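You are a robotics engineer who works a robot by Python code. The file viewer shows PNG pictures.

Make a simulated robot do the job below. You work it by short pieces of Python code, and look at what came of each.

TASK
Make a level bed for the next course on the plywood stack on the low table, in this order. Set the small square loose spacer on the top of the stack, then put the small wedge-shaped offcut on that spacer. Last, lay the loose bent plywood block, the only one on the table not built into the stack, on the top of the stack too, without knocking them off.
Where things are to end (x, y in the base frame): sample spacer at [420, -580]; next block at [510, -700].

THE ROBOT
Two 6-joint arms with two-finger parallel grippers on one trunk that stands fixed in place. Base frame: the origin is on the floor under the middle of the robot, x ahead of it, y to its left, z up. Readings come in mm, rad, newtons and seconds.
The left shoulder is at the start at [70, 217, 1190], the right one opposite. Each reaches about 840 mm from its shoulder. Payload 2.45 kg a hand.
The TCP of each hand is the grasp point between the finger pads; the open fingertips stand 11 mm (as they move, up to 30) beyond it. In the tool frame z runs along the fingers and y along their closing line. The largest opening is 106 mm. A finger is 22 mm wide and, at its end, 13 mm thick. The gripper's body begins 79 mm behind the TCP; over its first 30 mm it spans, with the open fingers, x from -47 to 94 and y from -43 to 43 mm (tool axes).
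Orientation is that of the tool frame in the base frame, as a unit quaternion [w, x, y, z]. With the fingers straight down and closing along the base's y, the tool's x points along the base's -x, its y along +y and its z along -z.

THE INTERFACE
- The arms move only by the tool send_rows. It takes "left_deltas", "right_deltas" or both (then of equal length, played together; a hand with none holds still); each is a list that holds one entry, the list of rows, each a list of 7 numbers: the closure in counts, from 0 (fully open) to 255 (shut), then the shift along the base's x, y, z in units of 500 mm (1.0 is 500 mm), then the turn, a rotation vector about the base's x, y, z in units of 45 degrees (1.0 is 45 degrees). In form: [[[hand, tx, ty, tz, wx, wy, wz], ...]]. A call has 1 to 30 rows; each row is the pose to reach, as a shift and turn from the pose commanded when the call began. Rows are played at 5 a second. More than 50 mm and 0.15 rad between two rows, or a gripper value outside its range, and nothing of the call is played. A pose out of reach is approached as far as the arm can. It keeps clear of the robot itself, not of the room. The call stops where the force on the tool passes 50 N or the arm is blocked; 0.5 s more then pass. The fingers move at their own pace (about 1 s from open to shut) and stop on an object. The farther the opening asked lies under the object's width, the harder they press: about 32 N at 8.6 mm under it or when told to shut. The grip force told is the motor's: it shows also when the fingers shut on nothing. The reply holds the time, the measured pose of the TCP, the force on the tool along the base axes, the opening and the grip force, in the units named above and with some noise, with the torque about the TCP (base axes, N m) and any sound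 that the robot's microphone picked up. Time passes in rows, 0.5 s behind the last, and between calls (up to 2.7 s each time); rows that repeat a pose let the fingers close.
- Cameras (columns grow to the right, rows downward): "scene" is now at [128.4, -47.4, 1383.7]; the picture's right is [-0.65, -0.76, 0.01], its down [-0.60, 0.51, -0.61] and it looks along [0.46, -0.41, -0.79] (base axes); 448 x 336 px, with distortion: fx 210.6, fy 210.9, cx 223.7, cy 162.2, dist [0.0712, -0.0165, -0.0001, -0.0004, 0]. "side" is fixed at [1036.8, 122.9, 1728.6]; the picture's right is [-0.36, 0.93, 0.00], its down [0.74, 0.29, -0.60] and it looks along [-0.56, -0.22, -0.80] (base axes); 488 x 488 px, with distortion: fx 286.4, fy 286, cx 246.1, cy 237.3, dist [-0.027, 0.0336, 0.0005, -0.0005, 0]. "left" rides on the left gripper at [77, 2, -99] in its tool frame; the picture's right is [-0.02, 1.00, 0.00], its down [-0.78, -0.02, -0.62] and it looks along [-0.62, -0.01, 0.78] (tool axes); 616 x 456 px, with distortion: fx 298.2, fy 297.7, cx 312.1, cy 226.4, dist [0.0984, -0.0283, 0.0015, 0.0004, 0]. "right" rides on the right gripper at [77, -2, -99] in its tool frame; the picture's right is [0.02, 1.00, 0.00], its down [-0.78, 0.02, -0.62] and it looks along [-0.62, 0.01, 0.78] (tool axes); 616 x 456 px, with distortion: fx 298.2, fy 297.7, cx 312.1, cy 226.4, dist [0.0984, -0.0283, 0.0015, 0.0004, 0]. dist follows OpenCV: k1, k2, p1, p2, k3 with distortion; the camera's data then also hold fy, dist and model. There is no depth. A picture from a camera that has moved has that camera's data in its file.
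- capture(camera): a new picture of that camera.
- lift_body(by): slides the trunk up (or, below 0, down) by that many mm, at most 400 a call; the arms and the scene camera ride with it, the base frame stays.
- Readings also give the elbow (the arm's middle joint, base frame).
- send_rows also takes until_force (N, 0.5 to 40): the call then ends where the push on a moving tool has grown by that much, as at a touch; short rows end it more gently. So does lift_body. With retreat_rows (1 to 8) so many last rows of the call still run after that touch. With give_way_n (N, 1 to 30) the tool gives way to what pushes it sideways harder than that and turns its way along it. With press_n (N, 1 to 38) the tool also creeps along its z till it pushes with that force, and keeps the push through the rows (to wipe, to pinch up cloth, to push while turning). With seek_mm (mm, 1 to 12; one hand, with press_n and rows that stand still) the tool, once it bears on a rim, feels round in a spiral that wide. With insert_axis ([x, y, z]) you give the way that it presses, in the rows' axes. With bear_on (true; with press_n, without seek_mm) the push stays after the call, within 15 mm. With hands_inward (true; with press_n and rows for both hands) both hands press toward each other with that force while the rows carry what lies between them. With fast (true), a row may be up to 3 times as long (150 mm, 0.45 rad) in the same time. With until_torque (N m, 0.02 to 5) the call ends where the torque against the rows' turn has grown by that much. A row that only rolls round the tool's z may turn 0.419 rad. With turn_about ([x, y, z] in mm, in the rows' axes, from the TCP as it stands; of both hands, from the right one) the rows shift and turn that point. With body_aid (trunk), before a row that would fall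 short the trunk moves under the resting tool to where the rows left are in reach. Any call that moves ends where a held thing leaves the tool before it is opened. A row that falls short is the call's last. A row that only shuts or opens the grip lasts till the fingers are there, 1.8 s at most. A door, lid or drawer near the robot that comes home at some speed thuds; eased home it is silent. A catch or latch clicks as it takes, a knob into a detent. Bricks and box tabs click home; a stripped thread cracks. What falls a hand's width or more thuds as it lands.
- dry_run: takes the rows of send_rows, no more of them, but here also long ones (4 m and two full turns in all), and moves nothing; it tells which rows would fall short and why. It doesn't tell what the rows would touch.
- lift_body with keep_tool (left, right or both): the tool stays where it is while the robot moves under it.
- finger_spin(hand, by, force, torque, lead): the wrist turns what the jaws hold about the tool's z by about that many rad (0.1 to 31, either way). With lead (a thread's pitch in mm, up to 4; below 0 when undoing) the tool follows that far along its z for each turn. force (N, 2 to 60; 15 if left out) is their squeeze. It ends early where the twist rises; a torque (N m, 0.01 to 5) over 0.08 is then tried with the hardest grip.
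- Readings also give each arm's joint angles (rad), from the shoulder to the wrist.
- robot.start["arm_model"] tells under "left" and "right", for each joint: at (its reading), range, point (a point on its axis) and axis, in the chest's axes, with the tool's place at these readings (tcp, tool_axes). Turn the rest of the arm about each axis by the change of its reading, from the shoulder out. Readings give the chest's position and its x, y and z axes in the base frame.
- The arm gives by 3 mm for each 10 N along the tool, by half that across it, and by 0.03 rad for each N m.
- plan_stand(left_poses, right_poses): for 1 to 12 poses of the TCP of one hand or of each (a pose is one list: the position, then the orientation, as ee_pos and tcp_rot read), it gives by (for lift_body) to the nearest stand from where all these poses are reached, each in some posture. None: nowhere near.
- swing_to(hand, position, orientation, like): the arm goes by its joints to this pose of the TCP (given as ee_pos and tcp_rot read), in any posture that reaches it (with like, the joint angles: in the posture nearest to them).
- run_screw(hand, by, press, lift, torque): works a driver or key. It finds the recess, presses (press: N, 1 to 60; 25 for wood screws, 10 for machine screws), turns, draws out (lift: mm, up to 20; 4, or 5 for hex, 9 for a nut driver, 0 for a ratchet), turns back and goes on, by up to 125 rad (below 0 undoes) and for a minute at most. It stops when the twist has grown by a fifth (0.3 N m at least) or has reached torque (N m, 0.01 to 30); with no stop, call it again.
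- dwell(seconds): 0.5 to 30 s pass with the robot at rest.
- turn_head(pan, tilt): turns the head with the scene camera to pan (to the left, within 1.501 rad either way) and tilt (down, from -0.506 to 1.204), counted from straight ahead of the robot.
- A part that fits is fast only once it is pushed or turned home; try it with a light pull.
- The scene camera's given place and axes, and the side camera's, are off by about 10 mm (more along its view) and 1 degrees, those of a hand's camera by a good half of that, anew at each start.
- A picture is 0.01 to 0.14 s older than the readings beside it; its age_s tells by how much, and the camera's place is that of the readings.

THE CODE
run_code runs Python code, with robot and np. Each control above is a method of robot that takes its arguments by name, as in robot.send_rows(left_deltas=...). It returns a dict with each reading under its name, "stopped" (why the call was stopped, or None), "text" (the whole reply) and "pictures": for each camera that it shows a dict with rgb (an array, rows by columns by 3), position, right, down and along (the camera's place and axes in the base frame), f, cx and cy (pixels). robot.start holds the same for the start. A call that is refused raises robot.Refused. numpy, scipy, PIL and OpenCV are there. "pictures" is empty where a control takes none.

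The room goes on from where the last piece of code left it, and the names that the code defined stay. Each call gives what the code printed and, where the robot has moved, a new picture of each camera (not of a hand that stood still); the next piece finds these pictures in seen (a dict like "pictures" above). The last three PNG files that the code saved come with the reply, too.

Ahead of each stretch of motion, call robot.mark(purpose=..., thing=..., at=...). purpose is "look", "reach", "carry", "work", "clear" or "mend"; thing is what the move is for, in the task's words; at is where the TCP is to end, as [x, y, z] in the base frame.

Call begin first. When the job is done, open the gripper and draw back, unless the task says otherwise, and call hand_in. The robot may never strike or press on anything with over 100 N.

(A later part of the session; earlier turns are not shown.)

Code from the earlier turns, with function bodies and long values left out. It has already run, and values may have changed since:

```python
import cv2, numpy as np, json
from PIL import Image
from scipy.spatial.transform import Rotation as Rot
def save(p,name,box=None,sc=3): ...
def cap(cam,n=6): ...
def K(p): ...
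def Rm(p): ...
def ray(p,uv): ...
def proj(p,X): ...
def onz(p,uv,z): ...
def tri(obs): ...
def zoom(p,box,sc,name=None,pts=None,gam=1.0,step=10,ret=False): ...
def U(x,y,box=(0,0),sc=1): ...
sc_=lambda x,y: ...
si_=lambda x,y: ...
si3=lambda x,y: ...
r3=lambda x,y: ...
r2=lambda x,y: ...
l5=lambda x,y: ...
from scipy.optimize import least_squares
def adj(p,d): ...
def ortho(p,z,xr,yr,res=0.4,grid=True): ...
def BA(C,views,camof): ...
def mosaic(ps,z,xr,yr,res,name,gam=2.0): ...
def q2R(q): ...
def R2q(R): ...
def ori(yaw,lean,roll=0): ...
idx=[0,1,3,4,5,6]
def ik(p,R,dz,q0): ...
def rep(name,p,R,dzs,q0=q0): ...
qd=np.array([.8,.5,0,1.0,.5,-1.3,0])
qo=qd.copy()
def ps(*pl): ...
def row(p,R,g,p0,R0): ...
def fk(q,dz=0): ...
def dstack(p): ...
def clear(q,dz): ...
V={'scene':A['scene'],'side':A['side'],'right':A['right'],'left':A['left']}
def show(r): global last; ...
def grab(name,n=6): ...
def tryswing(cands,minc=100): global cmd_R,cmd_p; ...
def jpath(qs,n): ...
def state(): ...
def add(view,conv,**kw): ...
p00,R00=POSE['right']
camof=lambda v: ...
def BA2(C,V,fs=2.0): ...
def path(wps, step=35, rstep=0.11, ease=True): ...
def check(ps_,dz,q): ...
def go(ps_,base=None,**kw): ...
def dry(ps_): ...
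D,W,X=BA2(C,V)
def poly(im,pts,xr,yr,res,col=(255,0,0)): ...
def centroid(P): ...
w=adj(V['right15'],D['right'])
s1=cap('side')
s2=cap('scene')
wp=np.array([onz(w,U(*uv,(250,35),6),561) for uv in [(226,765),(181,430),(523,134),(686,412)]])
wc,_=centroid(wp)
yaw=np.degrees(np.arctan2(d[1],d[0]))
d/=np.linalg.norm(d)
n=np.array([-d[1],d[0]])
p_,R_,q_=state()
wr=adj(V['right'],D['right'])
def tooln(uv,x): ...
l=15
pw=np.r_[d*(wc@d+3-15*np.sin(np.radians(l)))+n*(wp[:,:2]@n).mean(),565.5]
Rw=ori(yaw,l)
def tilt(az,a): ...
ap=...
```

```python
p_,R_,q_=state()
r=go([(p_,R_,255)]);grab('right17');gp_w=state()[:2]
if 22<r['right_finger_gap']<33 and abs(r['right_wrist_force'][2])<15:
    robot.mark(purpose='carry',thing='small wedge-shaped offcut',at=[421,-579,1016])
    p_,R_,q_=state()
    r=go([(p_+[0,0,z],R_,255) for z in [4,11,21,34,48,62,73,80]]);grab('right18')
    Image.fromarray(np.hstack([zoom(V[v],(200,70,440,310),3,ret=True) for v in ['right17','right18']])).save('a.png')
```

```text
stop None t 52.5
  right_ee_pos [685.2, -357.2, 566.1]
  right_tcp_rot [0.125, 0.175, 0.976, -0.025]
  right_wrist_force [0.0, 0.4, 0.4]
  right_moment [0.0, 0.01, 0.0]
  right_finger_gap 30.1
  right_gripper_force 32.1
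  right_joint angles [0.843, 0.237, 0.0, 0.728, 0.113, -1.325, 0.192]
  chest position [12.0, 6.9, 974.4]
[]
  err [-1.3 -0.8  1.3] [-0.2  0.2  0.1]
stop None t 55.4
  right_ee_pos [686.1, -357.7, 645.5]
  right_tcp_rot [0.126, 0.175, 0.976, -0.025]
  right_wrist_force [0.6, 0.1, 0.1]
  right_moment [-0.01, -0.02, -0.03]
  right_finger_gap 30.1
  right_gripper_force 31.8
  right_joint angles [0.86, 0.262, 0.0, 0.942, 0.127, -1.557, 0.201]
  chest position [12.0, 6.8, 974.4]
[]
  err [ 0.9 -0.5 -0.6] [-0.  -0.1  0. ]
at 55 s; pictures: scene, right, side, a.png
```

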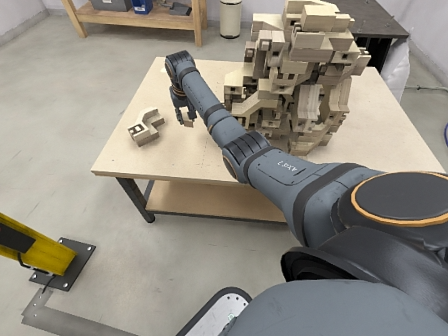

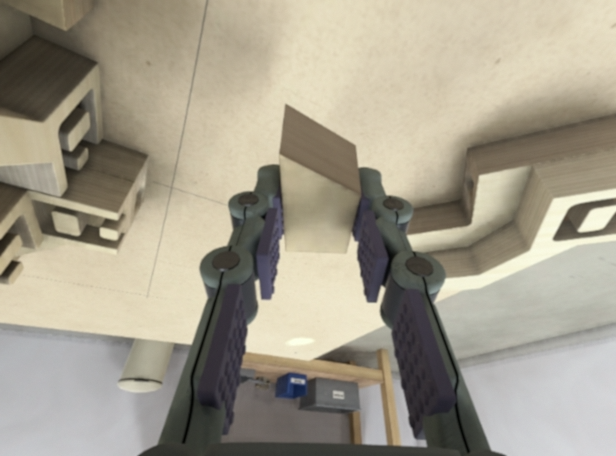

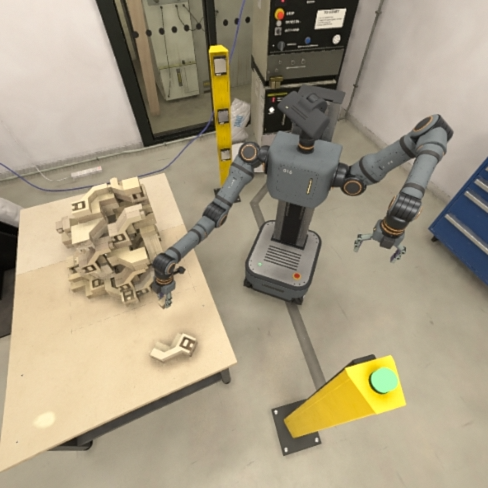

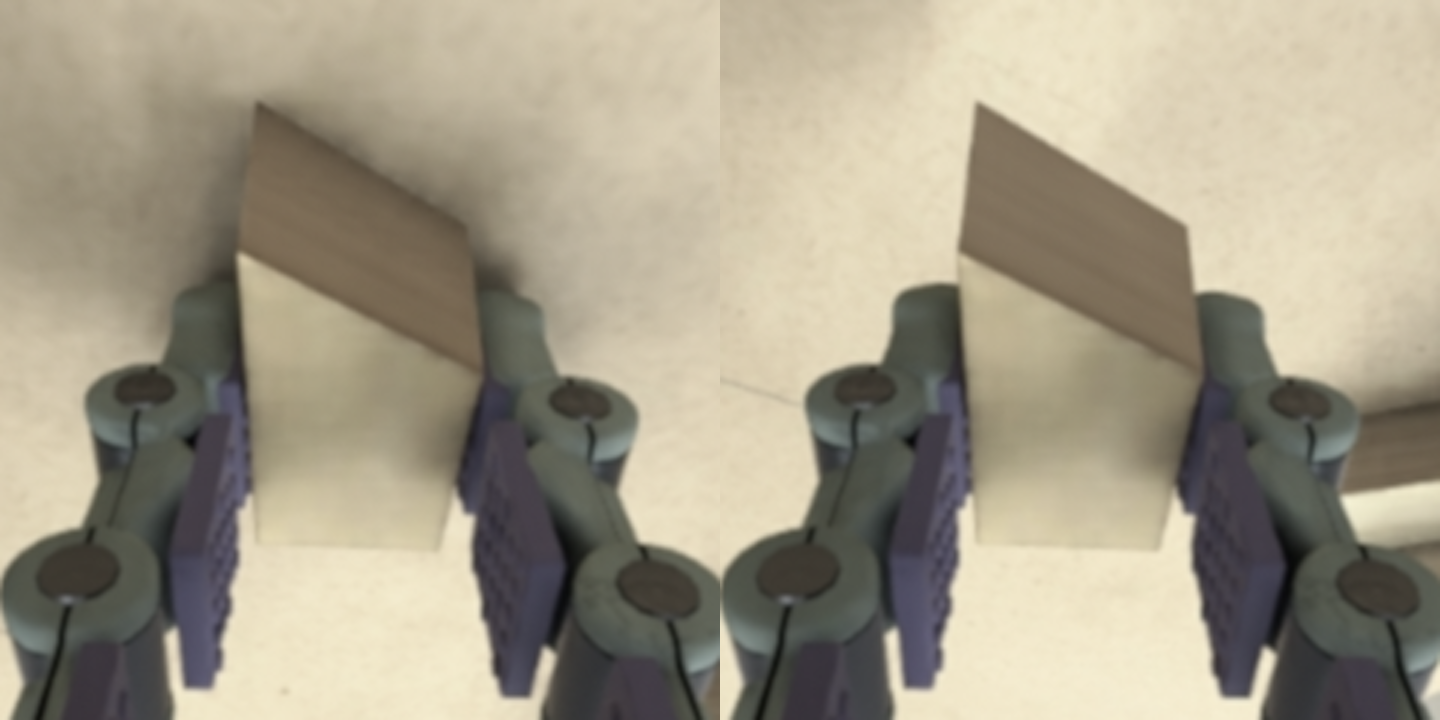

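```python
w11=adj(V['right11'],D['right'])
spP=np.array([onz(w11,r2(*uv),981) for uv in [(511,222),(757,230),(728,445),(524,441)]]);print(spP,spP.mean(0))
w17=adj(V['right17'],D['right'])
wq=np.array([onz(w17,U(*uv,(200,70),3),561) for uv in [(238,252),(484,372),(438,550),(258,543)]]);print(wq)
wT=[gp_w[1].T@(a-gp_w[0]) for a in wq]
robot.mark(purpose='carry',thing='small wedge-shaped offcut',at=[421,-579,1016])
r=robot.lift_body(by=400);show(r);grab('right19')
p_,R_,q_=state()
Rz=lambda a:Rot.from_euler('z',a,degrees=True).as_matrix()
Rp=Rz(-138-yaw)@Rw
off=np.mean([Rp@a for a in wT],0)
pe=np.r_[(spP.mean(0)-off)[:2],1040];print(pe)
car=path([(p_,R_,255),([575,-478,1045],Rz(-62)@Rw,255),(pe,Rp,255)],step=30,rstep=.125)
check(car,185,q_)
if r['right_finger_gap']>25 and dry(car):
    r=go(car);grab('right20');save(V['right20'],'a.png',None,2);save(V['right19'],'b.png',None,2)
```

```text
[[ 378.8 -577.9  981. ]
 [ 422.6 -538.7  981. ]
 [ 462.1 -582.4  981. ]
 [ 418.1 -622.2  981. ]] [ 420.4 -580.3  981. ]
[[ 648.8 -359.9  561. ]
 [ 675.5 -338.1  561. ]
 [ 714.7 -353.2  561. ]
 [ 704.2 -380.5  561. ]]
stop None t 61.0
  right_ee_pos [686.6, -356.7, 1045.1]
  right_tcp_rot [0.125, 0.174, 0.977, -0.025]
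  right_wrist_force [-0.3, -0.3, -0.8]
  right_moment [0.05, 0.03, -0.01]
  right_finger_gap 30.1
  right_gripper_force 31.7
  right_joint angles [0.84, 0.271, 0.0, 0.976, 0.14, -1.571, 0.201]
  chest position [15.6, 11.4, 1374.7]
[ 421.3 -580.1 1040. ]
[ 681.2 -365.  1045.1] e0.0 [0.84, 0.28, 0.98, 0.12, -1.57, 0.27] [355. 341. 242. 258.]
[ 671.4 -378.7 1045.1] e0.0 [0.81, 0.3, 1.02, 0.12, -1.6, 0.38] [350. 334. 228. 256.]
[ 660.7 -392.3 1045.1] e0.0 [0.78, 0.32, 1.05, 0.11, -1.62, 0.49] [345. 328. 214. 254.]
[ 649.2 -405.8 1045.1] e0.0 [0.76, 0.35, 1.08, 0.11, -1.65, 0.6] [340. 322. 200. 251.]
[ 636.9 -419.2 1045.1] e0.0 [0.73, 0.37, 1.12, 0.12, -1.67, 0.71] [336. 316. 186. 248.]
[ 624.  -432.6 1045.1] e0.0 [0.71, 0.4, 1.14, 0.13, -1.7, 0.82] [332. 311. 172. 245.]
[ 610.4 -445.9 1045. ] e0.0 [0.68, 0.44, 1.17, 0.14, -1.73, 0.93] [329. 305. 160. 240.]
[ 596.3 -459.1 1045. ] e0.0 [0.66, 0.47, 1.19, 0.16, -1.75, 1.04] [327. 301. 148. 236.]
[ 581.7 -472.2 1045. ] e0.0 [0.63, 0.51, 1.22, 0.18, -1.78, 1.16] [325. 297. 138. 230.]
[ 566.5 -485.2 1045. ] e0.0 [0.61, 0.55, 1.23, 0.21, -1.8, 1.27] [324. 293. 130. 224.]
[ 550.2 -498.1 1044.7] e0.0 [0.58, 0.59, 1.25, 0.25, -1.83, 1.38] [324. 290. 125. 218.]
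[ 532.8 -511.  1044.3] e0.0 [0.54, 0.64, 1.27, 0.3, -1.85, 1.5] [324. 288. 122. 211.]
[ 514.5 -523.7 1043.7] e0.0 [0.51, 0.69, 1.29, 0.36, -1.87, 1.62] [325. 286. 111. 204.]
[ 495.1 -536.4 1043. ] e0.0 [0.46, 0.75, 1.31, 0.43, -1.88, 1.74] [328. 287. 100. 198.]
[ 475.  -549.  1042.2] e0.0 [0.41, 0.82, 1.33, 0.51, -1.88, 1.87] [333. 288.  93. 192.]
[ 454.  -561.5 1041.4] e0.0 [0.34, 0.89, 1.34, 0.61, -1.87, 2.0] [340. 291.  91. 188.]
[ 432.4 -573.9 1040.5] e0.0 [0.27, 0.98, 1.35, 0.72, -1.85, 2.13] [351. 294.  90. 177.]
[ 421.3 -580.1 1040. ] e0.0 [0.23, 1.02, 1.36, 0.79, -1.83, 2.2] [357. 296.  90. 172.]
18 every row is in reach
stop None t 65.4
  right_ee_pos [420.1, -579.9, 1041.4]
  right_tcp_rot [0.049, 0.926, 0.352, -0.125]
  right_wrist_force [0.3, 0.4, -0.4]
  right_moment [-0.02, -0.04, -0.02]
  right_finger_gap 30.1
  right_gripper_force 31.3
  right_joint angles [0.23, 1.023, 0.0, 1.358, 0.78, -1.841, 2.201]
  chest position [15.7, 8.8, 1374.1]
[]
  err [-1.2  0.2  1.4] [-0.4  0.2 -0.4]
at 65 s; pictures: scene, right, left, side, a.png, b.png
```

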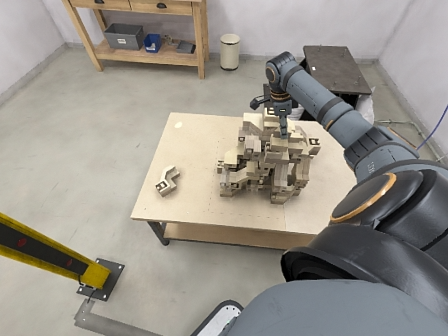

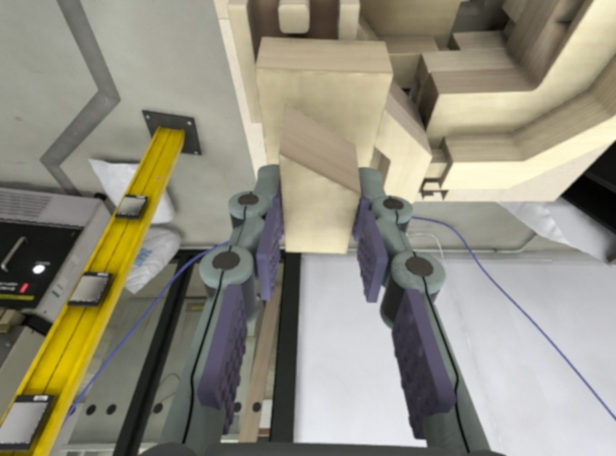

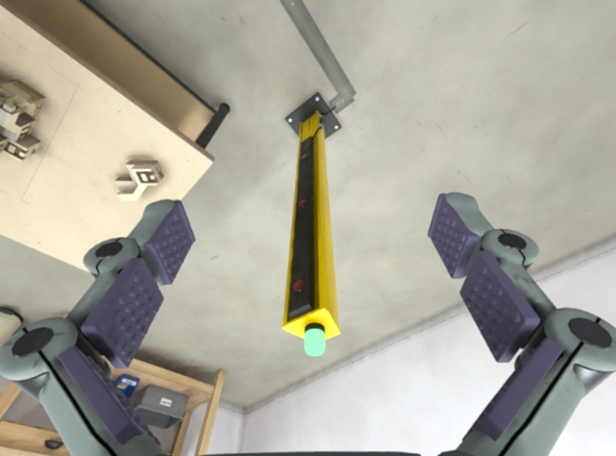

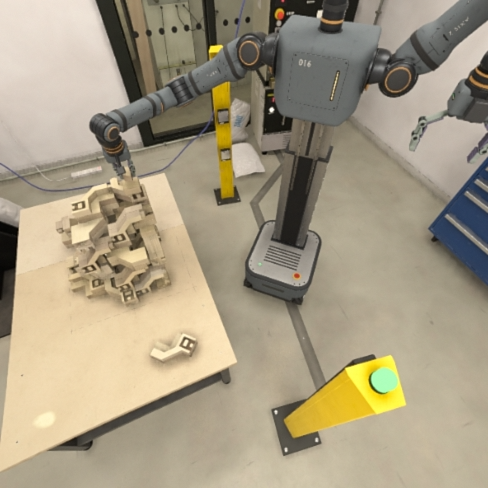

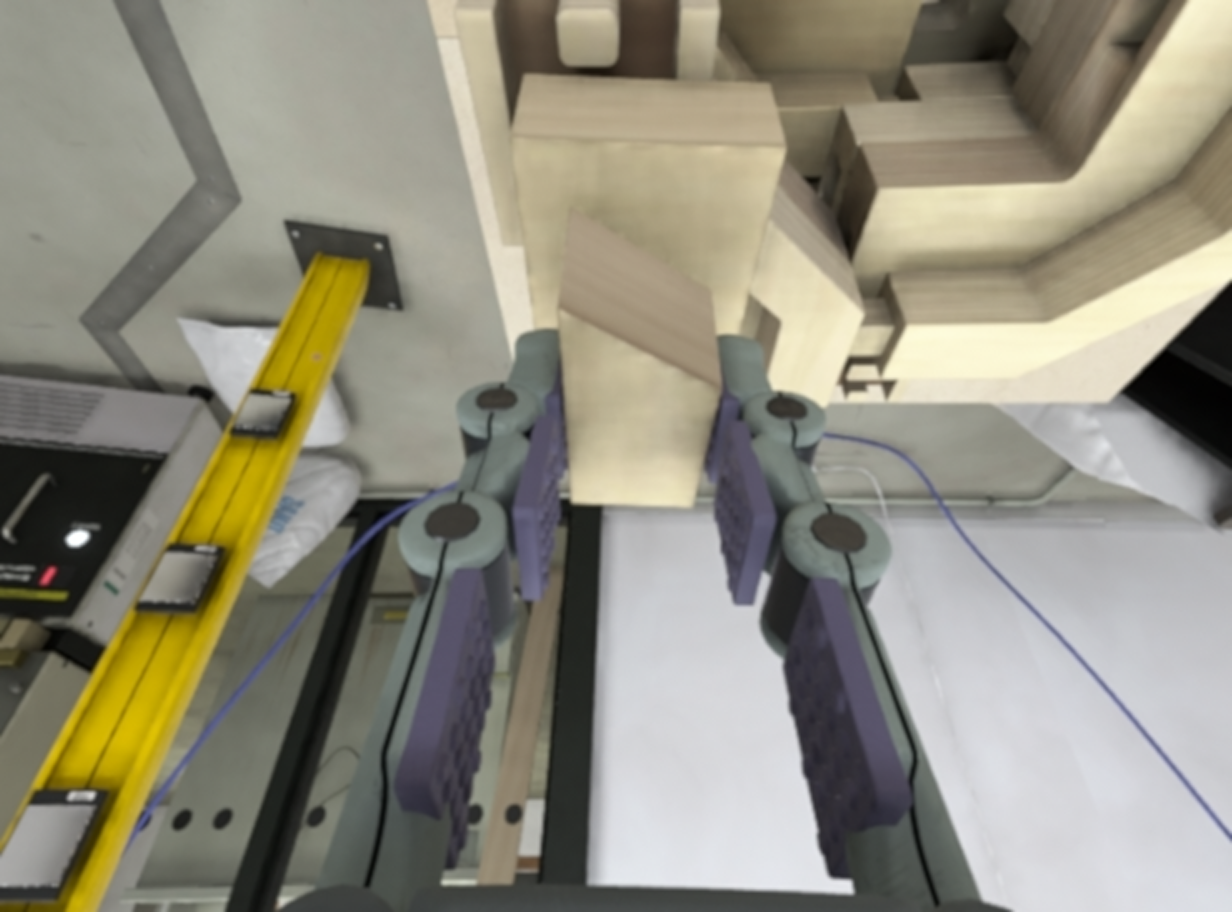

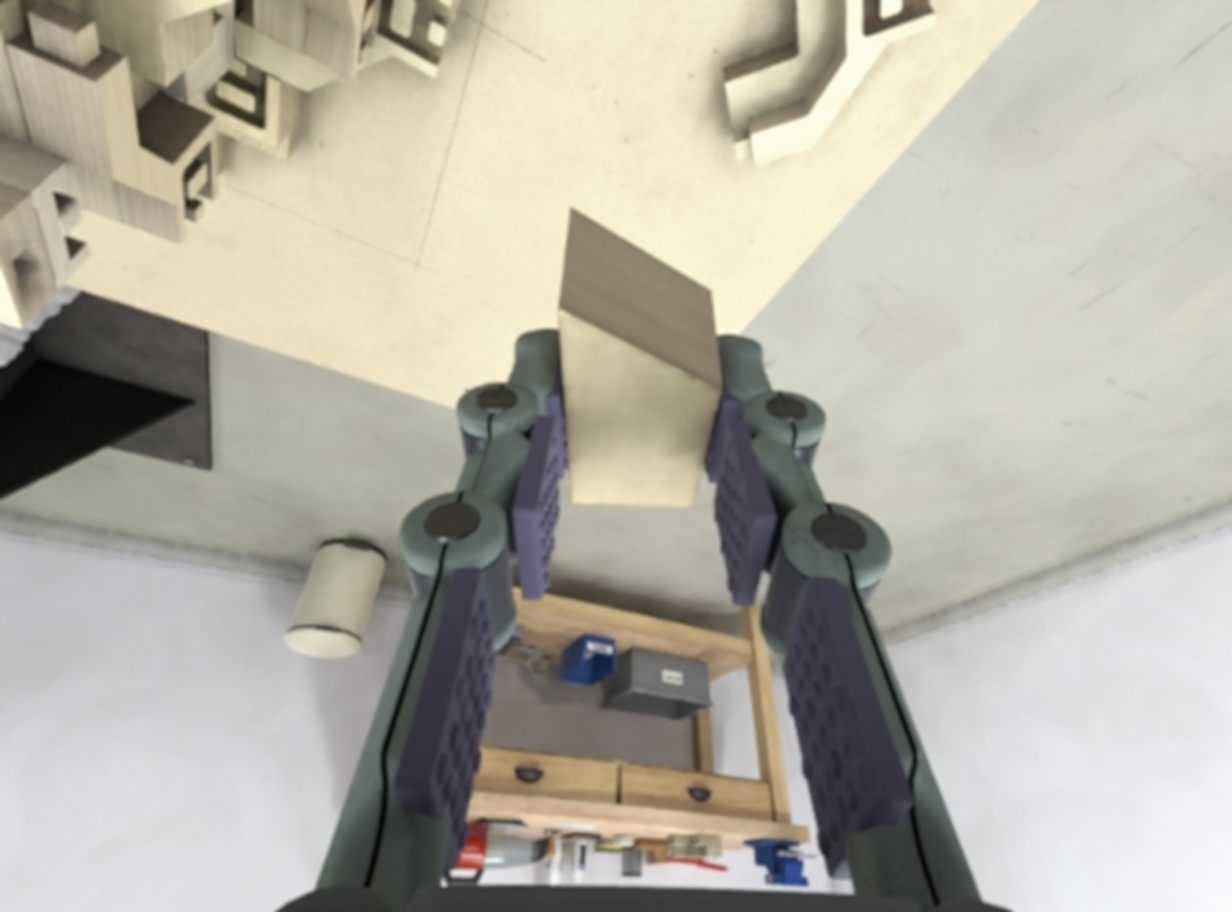

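```python
w20=adj(V['right20'],D['right'])
a,b=[onz(w20,r2(*uv),981) for uv in [(512,136),(786,148)]];print(a,b)
e_=(b-a)/np.linalg.norm(b-a);nn=np.array([e_[1],-e_[0],0]);spc=(a+b)/2+nn*29.6;print(spc)
p_,R_,q_=state()
wW=np.array([p_+R_@t for t in wT]);print(wW,wW.mean(0))
dxy=np.r_[(spc-wW.mean(0)+nn*2.5)[:2],0];print(dxy)
assert np.linalg.norm(dxy)<8
zs=[1037,1032,1027,1023]+list(np.arange(1020.5,1009,-1.5))
ps_=[(np.r_[(p_+dxy*min(1,(i+1)/3))[:2],z],Rp,255) for i,z in enumerate(zs)]
robot.mark(purpose='carry',thing='small wedge-shaped offcut',at=[float(ps_[-1][0][0]),float(ps_[-1][0][1]),1016])
r=go(ps_,until_force=4)
```

```text
[ 424.3 -538.   981. ] [ 462.9 -582.1  981. ]
[ 421.4 -579.6  981. ]
[[ 434.8 -546.6 1035.7]
 [ 441.5 -580.3 1036.2]
 [ 409.7 -607.9 1036.8]
 [ 390.6 -585.8 1036.5]] [ 419.2 -580.2 1036.3]
[ 0.3 -1.   0. ]
stop stopped in row 12 (right hand): the force on the tool changed by as much as was asked; the commanded pose now lies on the row's line, as far along as the tool got t 68.3
  right_ee_pos [420.9, -582.0, 1016.5]
  right_tcp_rot [0.045, 0.926, 0.356, -0.121]
  right_wrist_force [-0.3, 0.0, 2.1]
  right_moment [0.08, -0.1, 0.01]
  right_finger_gap 30.1
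  right_gripper_force 31.2
  right_joint angles [0.222, 0.981, 0.0, 1.314, 0.749, -1.787, 2.171]
  chest position [15.7, 9.0, 1374.1]
["stopped in row 12 (right hand): the force on the tool changed by as much as was asked; the commanded pose now lies on the row's line, as far along as the tool got"]
  err [ 0.5 -1.1  6.5] [ 0.2 -0.   0. ]
at 68 s; pictures: scene, right, side
```

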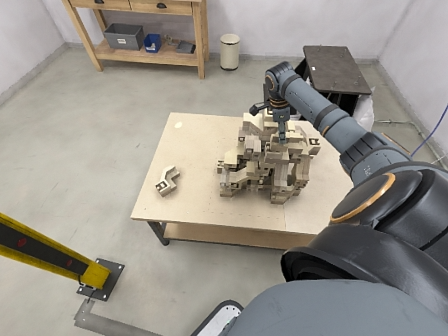

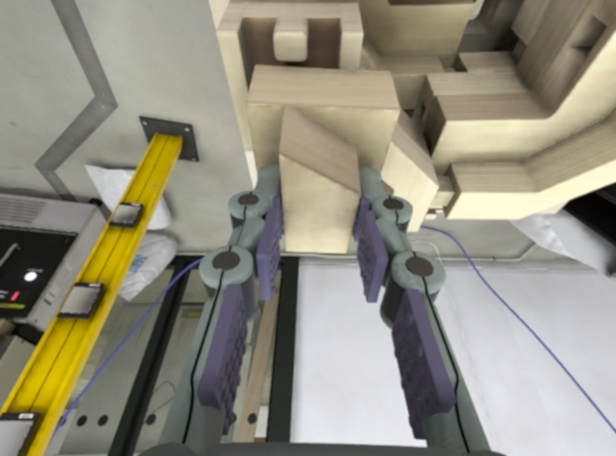

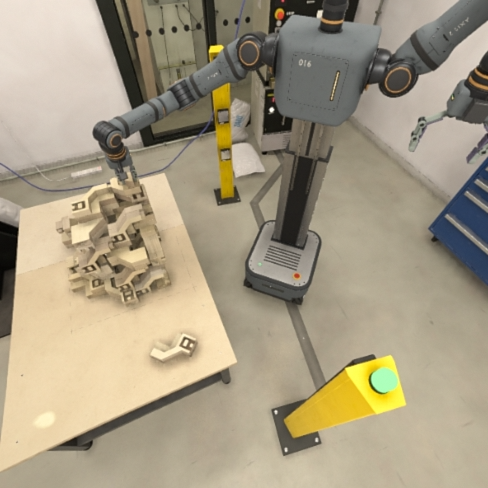

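```python
grab('right21')
LOW=np.array([(-60,75),(0,75),(0,45),(60,-15),(60,-75),(0,-75),(0,-15),(-60,-15)],float)
TOP=[np.array([(-60,75),(-51,75),(-51,24),(-9,24),(-9,75),(0,75),(0,45),(60,-15),(60,-60),(30,-60),(30,-15),(0,15),(-60,15)],float),np.array([(-42,51),(-18,51),(-18,39),(-42,39)],float),np.array([(-36,75),(-24,75),(-24,63),(-36,63)],float)]
UPF=np.array([(-60,75),(0,75),(0,45),(60,-15),(60,-60),(30,-60),(30,-15),(0,15),(-60,15)],float)
parts=[(LOW,30),(UPF,13)]+[(t,17) for t in TOP]
com=sum(centroid(P)[0]*centroid(P)[1]*h for P,h in parts)/sum(centroid(P)[1]*h for P,h in parts);print('com',com,sum(centroid(P)[1]*h for P,h in parts))
def T2(P,c,a): return np.atleast_2d(P)@Rz(a)[:2,:2].T+c
cB=X['topB_peg'][:2]-T2([-30,45],0,-138)[0];cA=X['topA_peg'][:2]-T2([-30,45],0,-48)[0];cL=X['bl_peg'][:2]-[-30,45];print(cA,cB,cL)
xr,yr,res=(330,640),(-800,-490),.5
def ras(Ps):
    m=np.zeros((620,620),np.uint8)
    for P in Ps: cv2.fillPoly(m,[np.array([[(yr[1]-p[1])/res,(xr[1]-p[0])/res] for p in P]).round().astype(np.int32)],1)
    return m
sup=ras([T2(t,cB,-138) for t in TOP]+[T2(t,cA,-48) for t in TOP])
dsp=cv2.distanceTransform(1-ras([spP]),cv2.DIST_L2,5)*res
def margin(c,a):
    b=ras([T2(LOW,c,a)]);m=b&sup;h=cv2.convexHull(cv2.findNonZero(m));g=T2(com,c,a)[0]
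    return round(cv2.pointPolygonTest(h,((yr[1]-g[1])/res,(xr[1]-g[0])/res),True)*res,1),round(m.sum()*res*res),round(float(dsp[b>0].min()))
for a in range(-140,50,10):
    best=max((margin(np.array([510+i,-700+j]),a),i,j) for i in range(-8,9,4) for j in range(-8,9,4) if i*i+j*j<=80)
    c=np.array([510+best[1],-700+best[2]]);tp=np.r_[T2([-29,45],c,a)[0],1012]
    out=[]
    for l,dz in [(38,70),(34,30)]:
        q,e=ik(tp,ori(a,l),dz,qd);out.append((round(e),q[idx].round(2).tolist()))
    print(a,margin(np.array([510,-700]),a),best,out)
ims=[]
for v in ['right11','right20']:
    im=ortho(adj(V[v],D['right']),951,xr,yr,res)
    for t in TOP: poly(im,T2(t,cB,-138),xr,yr,res);poly(im,T2(t,cA,-48),xr,yr,res)
    poly(im,T2(LOW,[510,-704],-100),xr,yr,res,(0,160,0));ims.append(im)
Image.fromarray(np.hstack(ims)).save('a.png')
ims=[]
for v in ['right3','right4']:
    xr2,yr2=(720,930),(-360,-150)
    im=ortho(W[v],591,xr2,yr2,.35)
    for t in TOP: poly(im,T2(t,cL,0),xr2,yr2,.35)
    ims.append(im)
Image.fromarray(np.hstack(ims)).save('b.png')
```

```text
com [-0.3  5.2] 483930.0
[ 408.  -614.6] [ 514.6 -699.3] [ 828.2 -255.5]
-140 (34.5, 4502, 43) ((35.1, 4582, 52), 8, -4) [(72, [1.31, 0.64, 0.19, -0.47, -1.45, 1.79]), (68, [1.4, 0.66, 0.19, -0.46, -1.5, 1.74])]
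-130 (30.5, 4356, 45) ((33.9, 4284, 37), -8, 4) [(42, [1.31, 0.62, 0.19, -0.49, -1.45, 1.66]), (39, [1.4, 0.64, 0.19, -0.47, -1.51, 1.61])]
-120 (28.9, 4010, 49) ((31.2, 3742, 41), -8, 4) [(23, [1.31, 0.61, 0.19, -0.5, -1.42, 1.54]), (21, [1.4, 0.63, 0.19, -0.47, -1.48, 1.48])]
-110 (27.6, 3794, 57) ((29.2, 3599, 55), -8, 0) [(5, [1.3, 0.61, 0.19, -0.49, -1.38, 1.4]), (5, [1.4, 0.63, 0.19, -0.46, -1.45, 1.33])]
-100 (23.0, 3344, 69) ((26.3, 3477, 74), 8, -4) [(0, [1.12, 0.62, 0.48, -0.36, -1.43, 1.23]), (0, [1.23, 0.64, 0.45, -0.33, -1.5, 1.15])]
-90 (17.0, 2818, 64) ((21.7, 2791, 73), 4, -8) [(0, [0.85, 0.7, 0.87, -0.13, -1.51, 1.08]), (0, [0.96, 0.72, 0.84, -0.1, -1.59, 1.01])]
-80 (10.0, 2378, 60) ((14.5, 2283, 69), 4, -8) [(0, [0.67, 0.79, 1.09, 0.06, -1.51, 0.99]), (0, [0.79, 0.8, 1.06, 0.09, -1.6, 0.91])]
-70 (3.8, 1833, 58) ((8.3, 1866, 66), 4, -8) [(0, [0.5, 0.9, 1.25, 0.27, -1.46, 0.93]), (0, [0.63, 0.91, 1.21, 0.3, -1.57, 0.84])]
-60 (-4.7, 1458, 57) ((6.7, 1420, 66), 4, -8) [(0, [0.33, 1.04, 1.37, 0.49, -1.35, 0.88]), (0, [0.48, 1.04, 1.33, 0.53, -1.49, 0.78])]
-50 (-7.1, 1293, 58) ((3.7, 1225, 67), 4, -8) [(0, [0.12, 1.24, 1.44, 0.76, -1.17, 0.84]), (0, [0.29, 1.22, 1.4, 0.8, -1.34, 0.73])]
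-40 (-7.8, 1228, 52) ((13.5, 1211, 57), 0, -8) [(8, [-0.22, 1.57, 1.46, 1.12, -0.85, 0.83]), (5, [-0.08, 1.57, 1.43, 1.23, -1.02, 0.69])]
-30 (6.2, 1348, 40) ((12.9, 1448, 48), 4, -8) [(19, [-0.22, 1.57, 1.39, 1.32, -0.79, 0.5]), (14, [-0.07, 1.57, 1.37, 1.37, -0.98, 0.41])]
-20 (6.6, 1610, 31) ((12.6, 1832, 40), 4, -8) [(27, [-0.22, 1.57, 1.28, 1.6, -0.77, 0.09]), (22, [-0.06, 1.57, 1.28, 1.56, -0.98, 0.08])]
-10 (7.9, 1990, 26) ((13.1, 2317, 32), 0, -8) [(32, [-0.23, 1.57, 1.16, 1.92, -0.81, -0.37]), (27, [-0.06, 1.57, 1.17, 1.77, -1.02, -0.28])]
0 (10.0, 2456, 23) ((15.1, 2654, 32), 4, -8) [(24, [-0.26, 1.57, 1.07, 2.15, -0.87, -0.74]), (22, [-0.08, 1.57, 1.08, 1.94, -1.05, -0.59])]
10 (22.9, 2876, 24) ((24.0, 3368, 22), -8, -4) [(23, [-0.29, 1.57, 0.97, 2.34, -1.0, -1.06]), (22, [-0.09, 1.57, 0.98, 2.09, -1.15, -0.89])]
20 (24.1, 3505, 29) ((25.8, 3828, 30), -8, -4) [(8, [-0.3, 1.57, 0.91, 2.43, -1.08, -1.28]), (10, [-0.11, 1.57, 0.92, 2.18, -1.22, -1.12])]
30 (25.8, 3912, 38) ((28.2, 4184, 37), -8, -4) [(0, [0.23, 1.33, 0.74, 1.89, -1.4, -1.38]), (0, [0.3, 1.37, 0.8, 1.8, -1.47, -1.27])]
40 (27.5, 4120, 43) ((29.8, 4095, 41), -8, -4) [(4, [1.05, 1.13, 0.19, 1.13, -1.66, -1.77]), (0, [1.05, 1.15, 0.34, 1.08, -1.74, -1.65])]
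at 68 s; pictures: a.png, b.png
```

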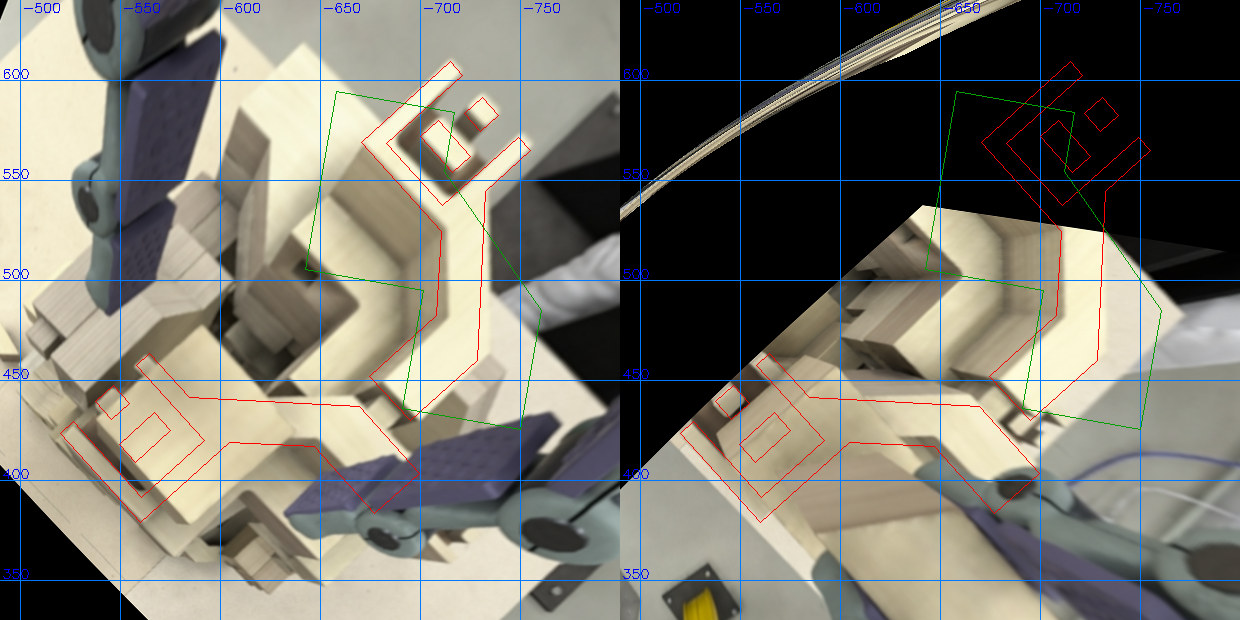

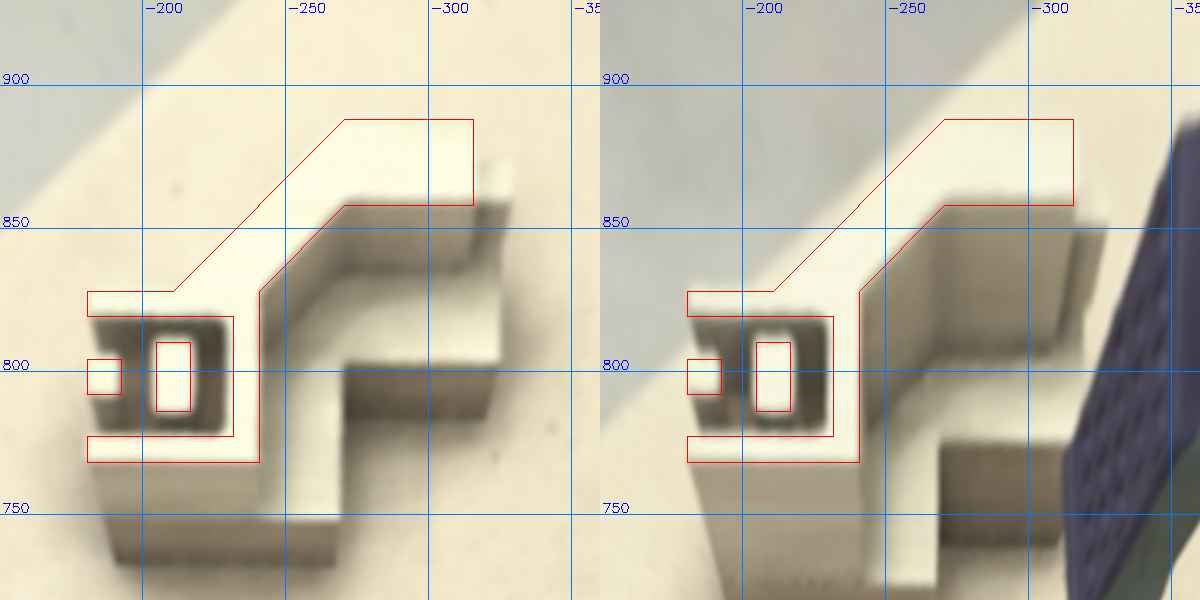

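```python
p_,R_,q_=state()
pb=np.array([799,-210.5,592]);Rb=ori(0,38)
up=path([(p_,R_,125),(p_+[4,4,48],R_,125)],step=20)
tr=path([(p_+[4,4,48],R_,125),([590,-440,1105],tilt(-55,19)@ori(-70,0),80),(pb+[-33,0,45+485],Rb,50)],step=38,rstep=.135)
q=check(up+tr,185,q_)
rep('b',pb,Rb,[-300],q)
if dry(up+tr):
    robot.mark(purpose='clear',thing='small wedge-shaped offcut',at=(p_+[4,4,48]).tolist())
    r=go([(p_,R_,125)]+up);grab('right22')
    robot.mark(purpose='reach',thing='loose bent plywood block',at=pb.tolist())
    r=go(tr)
    save(V['right22'],'a.png',None,2)
```

```text
[ 421.7 -581.2 1025.8] e0.0 [0.23, 0.99, 1.33, 0.76, -1.81, 2.18] [354. 284.  76. 159.]
[ 423.  -579.9 1041.3] e0.0 [0.24, 1.02, 1.35, 0.78, -1.84, 2.19] [357. 297.  91. 174.]
[ 424.3 -578.6 1056.8] e0.0 [0.25, 1.04, 1.37, 0.8, -1.87, 2.2] [359. 309. 107. 189.]
[ 424.9 -578.  1064.5] e0.0 [0.26, 1.04, 1.38, 0.81, -1.88, 2.2] [361. 315. 114. 196.]
[ 435.3 -571.7 1067.8] e0.0 [0.29, 1.01, 1.39, 0.76, -1.9, 2.13] [356. 316. 118. 204.]
[ 452.6 -560.2 1073.2] e0.0 [0.34, 0.96, 1.42, 0.68, -1.91, 2.02] [348. 316. 123. 216.]
[ 470.  -547.7 1078.3] e0.0 [0.38, 0.9, 1.44, 0.6, -1.92, 1.9] [341. 315. 129. 227.]
[ 487.4 -534.2 1083.3] e0.0 [0.42, 0.85, 1.46, 0.53, -1.93, 1.78] [335. 314. 137. 234.]
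[ 504.9 -519.8 1087.9] e0.0 [0.45, 0.79, 1.47, 0.47, -1.93, 1.66] [331. 314. 149. 243.]
[ 522.5 -504.5 1092.2] e0.0 [0.48, 0.73, 1.48, 0.4, -1.92, 1.54] [327. 313. 163. 252.]
[ 540.2 -488.5 1096.2] e0.0 [0.52, 0.67, 1.49, 0.35, -1.91, 1.41] [325. 313. 175. 261.]
[ 557.9 -471.8 1099.7] e0.0 [0.55, 0.62, 1.49, 0.3, -1.9, 1.29] [323. 313. 183. 270.]
[ 575.6 -454.4 1102.8] e0.0 [0.58, 0.56, 1.48, 0.25, -1.87, 1.17] [323. 314. 194. 278.]
[ 593.5 -436.5 1105.5] e0.0 [0.6, 0.51, 1.47, 0.21, -1.85, 1.05] [324. 317. 207. 286.]
[ 611.4 -417.4 1107.9] e0.0 [0.62, 0.45, 1.47, 0.16, -1.8, 0.94] [326. 320. 222. 292.]
[ 629.3 -397.1 1110.3] e0.0 [0.63, 0.39, 1.47, 0.12, -1.76, 0.83] [330. 325. 240. 298.]
[ 647.3 -375.6 1112.6] e0.0 [0.65, 0.33, 1.46, 0.08, -1.71, 0.72] [335. 331. 259. 305.]
[ 665.4 -353.  1114.7] e0.0 [0.66, 0.28, 1.45, 0.05, -1.66, 0.61] [342. 339. 281. 312.]
[ 683.6 -329.2 1116.6] e0.0 [0.68, 0.22, 1.42, 0.02, -1.6, 0.5] [350. 348. 304. 319.]
[ 701.8 -304.4 1118.3] e0.0 [0.71, 0.17, 1.38, 0.01, -1.54, 0.39] [360. 358. 329. 327.]
[ 720.  -278.6 1119.8] e0.0 [0.73, 0.12, 1.33, 0.0, -1.48, 0.28] [371. 369. 355. 336.]
[ 738.4 -252.  1120.9] e0.0 [0.77, 0.08, 1.27, -0.0, -1.41, 0.17] [382. 381. 382. 347.]
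[ 756.8 -224.5 1121.7] e0.0 [0.81, 0.03, 1.19, 0.01, -1.34, 0.06] [395. 394. 410. 359.]
[ 766.  -210.5 1122. ] e0.0 [0.83, 0.01, 1.14, 0.01, -1.3, 0.01] [401. 401. 425. 366.]
b -300 err 0.0 q [0.98, 0.01, 0.74, 0.01, -1.05, 0.01] elb [ 342.  -212.   747.2] wr [ 665.4 -210.5  763. ]
24 every row is in reach
stop None t 70.3
  right_ee_pos [425.0, -577.6, 1062.9]
  right_tcp_rot [0.045, 0.925, 0.356, -0.122]
  right_wrist_force [0.6, 0.4, -0.6]
  right_moment [0.02, 0.04, -0.04]
  right_finger_gap 53.4
  right_gripper_force 0.0
  right_joint angles [0.255, 1.049, 0.0, 1.381, 0.815, -1.88, 2.203]
  chest position [16.0, 9.5, 1374.3]
[]
  err [ 0.1  0.4 -1.6] [-0.   0.1  0. ]
stop None t 75.7
  right_ee_pos [766.7, -210.4, 1121.5]
  right_tcp_rot [0.322, 0.0, 0.947, 0.001]
  right_wrist_force [-0.1, 0.0, -0.1]
  right_moment [0.01, 0.02, 0.02]
  right_finger_gap 84.6
  right_gripper_force 0.2
  right_joint angles [0.831, 0.019, 0.0, 1.155, 0.023, -1.319, 0.003]
  chest position [16.1, 9.8, 1374.1]
[]
  err [ 0.7  0.1 -0.5] [0.1 0.4 0. ]
at 76 s; pictures: scene, right, side, a.png
```

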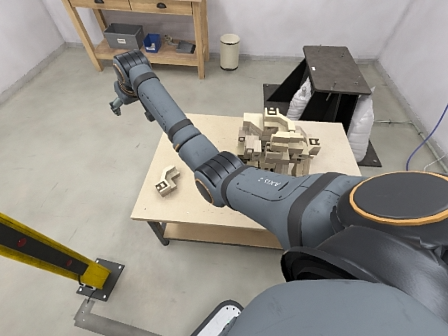

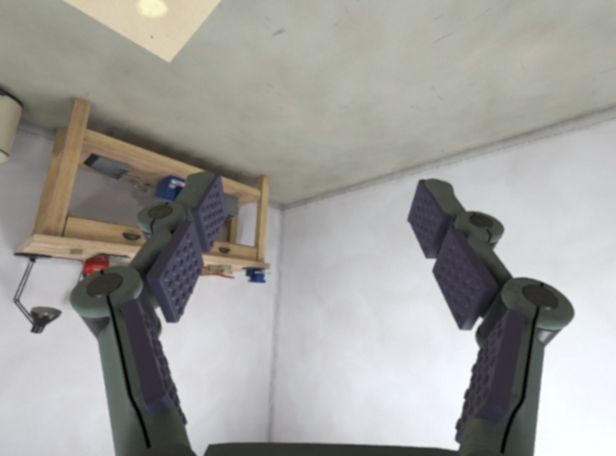

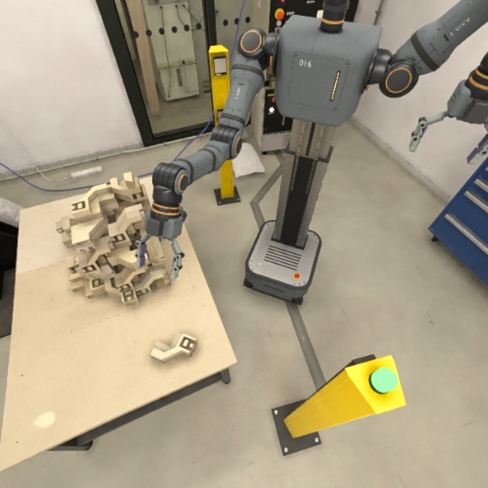

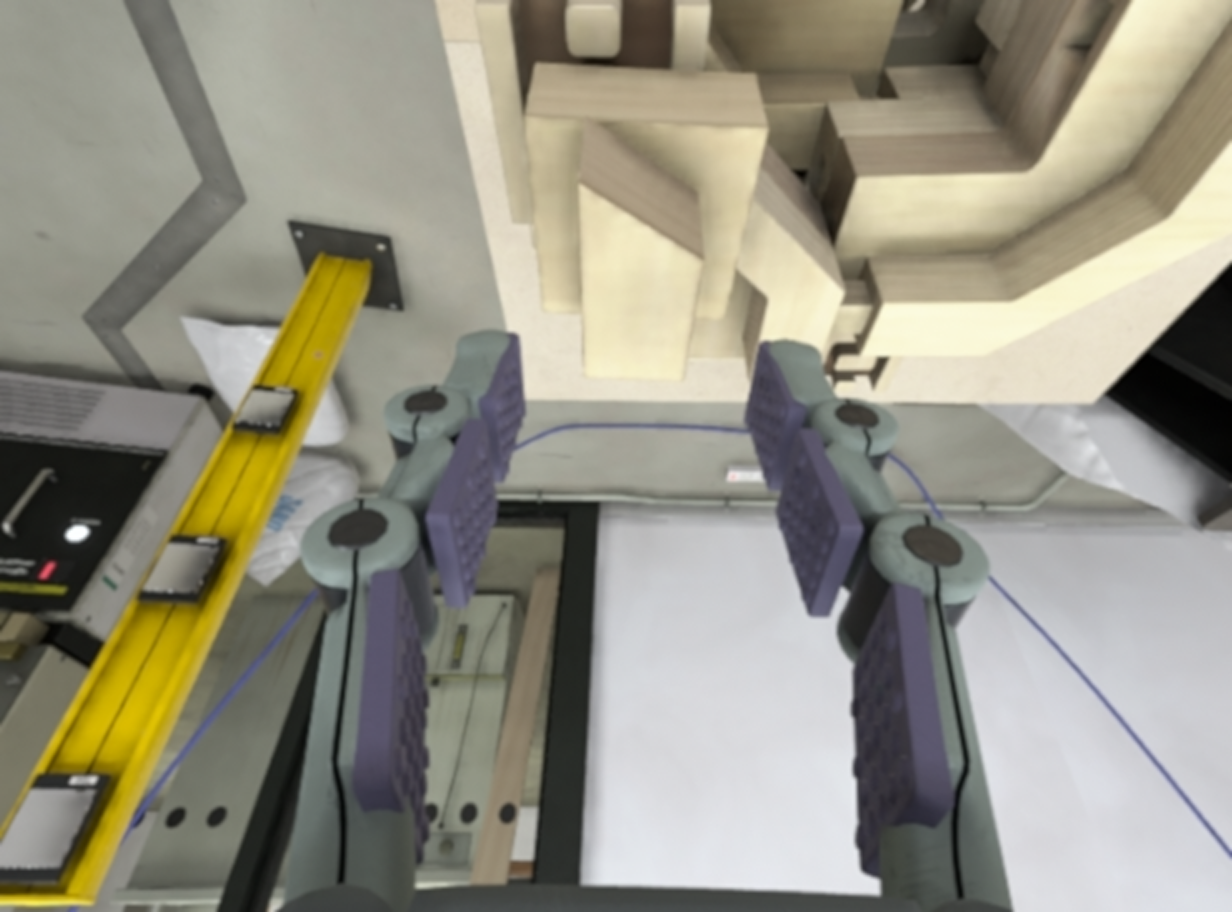

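```python
robot.mark(purpose='reach',thing='loose bent plywood block',at=pb.tolist())
r=robot.lift_body(by=-400);show(r)
if r['stopped'] is None:
    r=robot.lift_body(by=-85);show(r)
grab('right23');w=adj(V['right23'],D['right'])
mp=[np.r_[T2(a,cL,0)[0],z] for a,z in [((-60,75),591),((-60,15),591),((0,15),591),((0,75),591),((-60,75),531),((-60,-15),531),((-60,-15),561),((0,-15),561),((0,-75),561),((0,-75),531),((30,-15),591),((30,-60),591)]]
zoom(w,(100,20,500,280),3,'a.png',proj(w,mp))
```

```text
stop None t 80.9
  right_ee_pos [765.5, -210.3, 722.7]
  right_tcp_rot [0.322, 0.002, 0.947, 0.001]
  right_wrist_force [0.1, 0.1, -0.7]
  right_moment [0.0, -0.02, 0.0]
  right_finger_gap 84.6
  right_gripper_force 0.2
  right_joint angles [0.852, 0.012, 0.0, 1.124, 0.017, -1.307, 0.007]
  chest position [12.4, 7.5, 974.4]
stop None t 82.5
  right_ee_pos [765.7, -211.0, 639.3]
  right_tcp_rot [0.322, 0.002, 0.947, 0.001]
  right_wrist_force [0.3, -0.6, 0.7]
  right_moment [0.02, -0.04, -0.01]
  right_finger_gap 84.6
  right_gripper_force 0.1
  right_joint angles [0.853, 0.009, 0.0, 1.121, 0.014, -1.307, 0.007]
  chest position [11.0, 7.4, 890.2]
at 82 s; pictures: scene, right, left, side, a.png
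```

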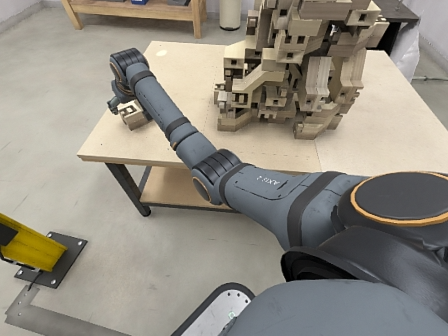

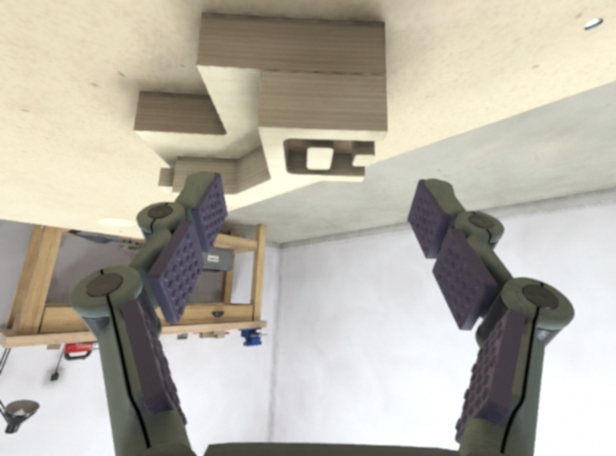

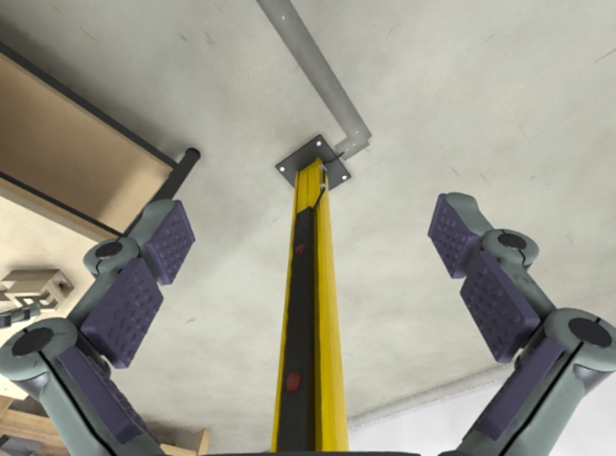

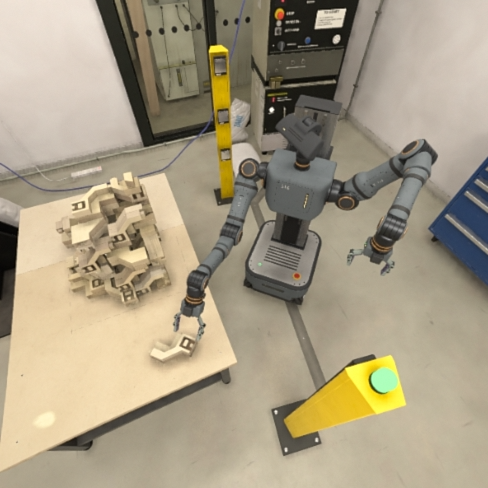

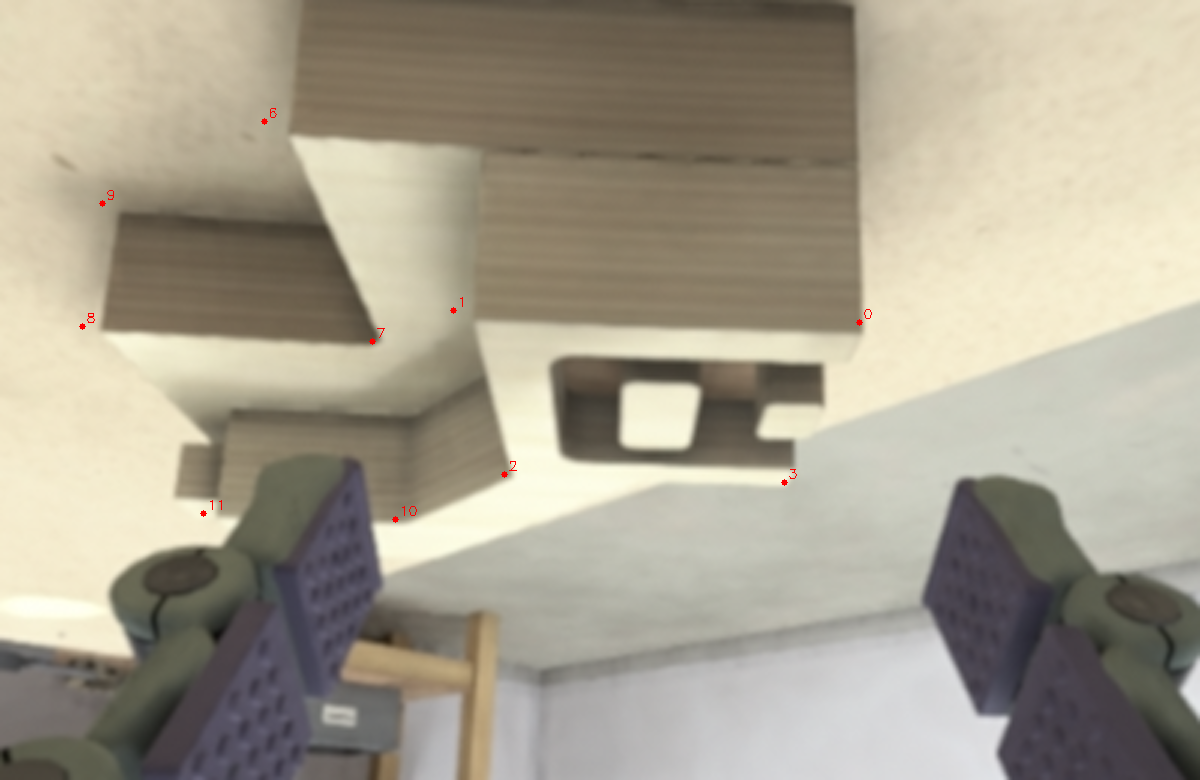

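```python
z3=lambda x,y:U(x,y,(100,20),3)
ML=np.array([(-60,75,60),(-60,15,60),(0,15,60),(0,75,60),(-60,-15,30),(0,-15,30),(0,-75,30),(0,-75,0),(30,-15,60),(-60,75,0),(-60,75,30)],float)
uvs=np.array([z3(*a) for a in [(862,333),(474,320),(512,475),(791,486),(290,133),(377,345),(103,330),(120,212),(409,521),(854,6),(857,163)]])
def fitb(w,ML,uvs,x0):
    f=lambda x:(proj(w,(ML*x[4])@Rz(x[3]).T+x[:3])-uvs).ravel()
    s=least_squares(lambda x:np.r_[f(x),(x[4]-1)*60],x0);return s.x,np.abs(f(s.x)).max()
xb,e=fitb(w,ML,uvs,[828,-255,531,0,1]);print(xb.tolist(),e)
print([onz(w,uv,531+m[2]) for uv,m in zip(uvs,ML)])
```

```text
[832.8259889670741, -254.00313021264205, 529.4497908335494, -0.4901519519174635, 0.9999999986065231] 2.568005024094475
[array([ 771. , -179.4,  591. ]), array([ 770.6, -237.9,  591. ]), array([ 828.6, -238.8,  591. ]), array([ 830.5, -178.6,  591. ]), array([ 770.2, -267.4,  561. ]), array([ 829.8, -269.8,  561. ]), array([ 829.2, -326.9,  561. ]), array([ 830.8, -328.2,  531. ]), array([ 859.3, -267.3,  591. ]), array([ 772.4, -178.9,  531. ]), array([ 771.6, -179.2,  561. ])]
at 82 s; pictures: none, as the robot has not moved
```

```python
p_,R_,q_=state()
pb=np.array([800.5,-208.7,592]);Rb=ori(-0.4,38)
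ap=path([(p_,R_,50),(pb,Rb,58)],step=13)
if dry(ap):
    robot.mark(purpose='reach',thing='loose bent plywood block',at=pb.tolist())
    r=go(ap)
    if r['stopped'] is None and np.linalg.norm(r['right_wrist_force'])<5:
        p_,R_,q_=state()
        r=go([(p_,R_,255)]);grab('right24');gp_b=state()[:2]
        if 55<r['right_finger_gap']<63 and np.linalg.norm(r['right_wrist_force'])<12:
            robot.mark(purpose='carry',thing='loose bent plywood block',at=[558,-678,1012])
            p_,R_,q_=state()
            r=go([(p_+[0,0,z],R_,255) for z in [3,9,18,30,45,62,78,90,97,100]]);grab('right25')
            Image.fromarray(np.vstack([zoom(V[v],(50,30,550,330),2,ret=True) for v in ['right24','right25']])).save('a.png')
```

```text
6 every row is in reach
stop None t 84.8
  right_ee_pos [799.6, -208.2, 589.5]
  right_tcp_rot [0.325, 0.001, 0.946, 0.001]
  right_wrist_force [-0.5, -1.1, -0.4]
  right_moment [0.02, -0.02, -0.01]
  right_finger_gap 81.6
  right_gripper_force 0.1
  right_joint angles [0.974, 0.003, 0.0, 0.752, 0.009, -1.051, 0.007]
  chest position [11.2, 7.6, 890.3]
[]
  err [-0.9  0.5 -2.5] [0.1 0.1 0.3]
stop None t 86.1
  right_ee_pos [799.8, -208.1, 589.8]
  right_tcp_rot [0.324, 0.001, 0.946, 0.001]
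  right_wrist_force [-0.5, -1.3, -0.2]
  right_moment [0.09, -0.08, -0.05]
  right_finger_gap 60.1
  right_gripper_force 32.1
  right_joint angles [0.979, 0.002, 0.0, 0.745, 0.005, -1.051, 0.009]
  chest position [11.1, 7.5, 890.3]
[]
  err [0.2 0.1 0.3] [0.  0.1 0. ]
stop None t 88.9
  right_ee_pos [801.4, -207.3, 689.3]
  right_tcp_rot [0.322, 0.0, 0.947, 0.002]
  right_wrist_force [0.4, -0.3, -2.7]
  right_moment [0.13, 0.08, 0.0]
  right_finger_gap 60.1
  right_gripper_force 31.7
  right_joint angles [1.075, 0.007, 0.0, 0.878, 0.012, -1.285, 0.007]
  chest position [11.5, 7.4, 890.3]
[]
  err [ 1.6  0.8 -0.5] [0.1 0.3 0.1]
at 89 s; pictures: scene, right, side, a.png
```

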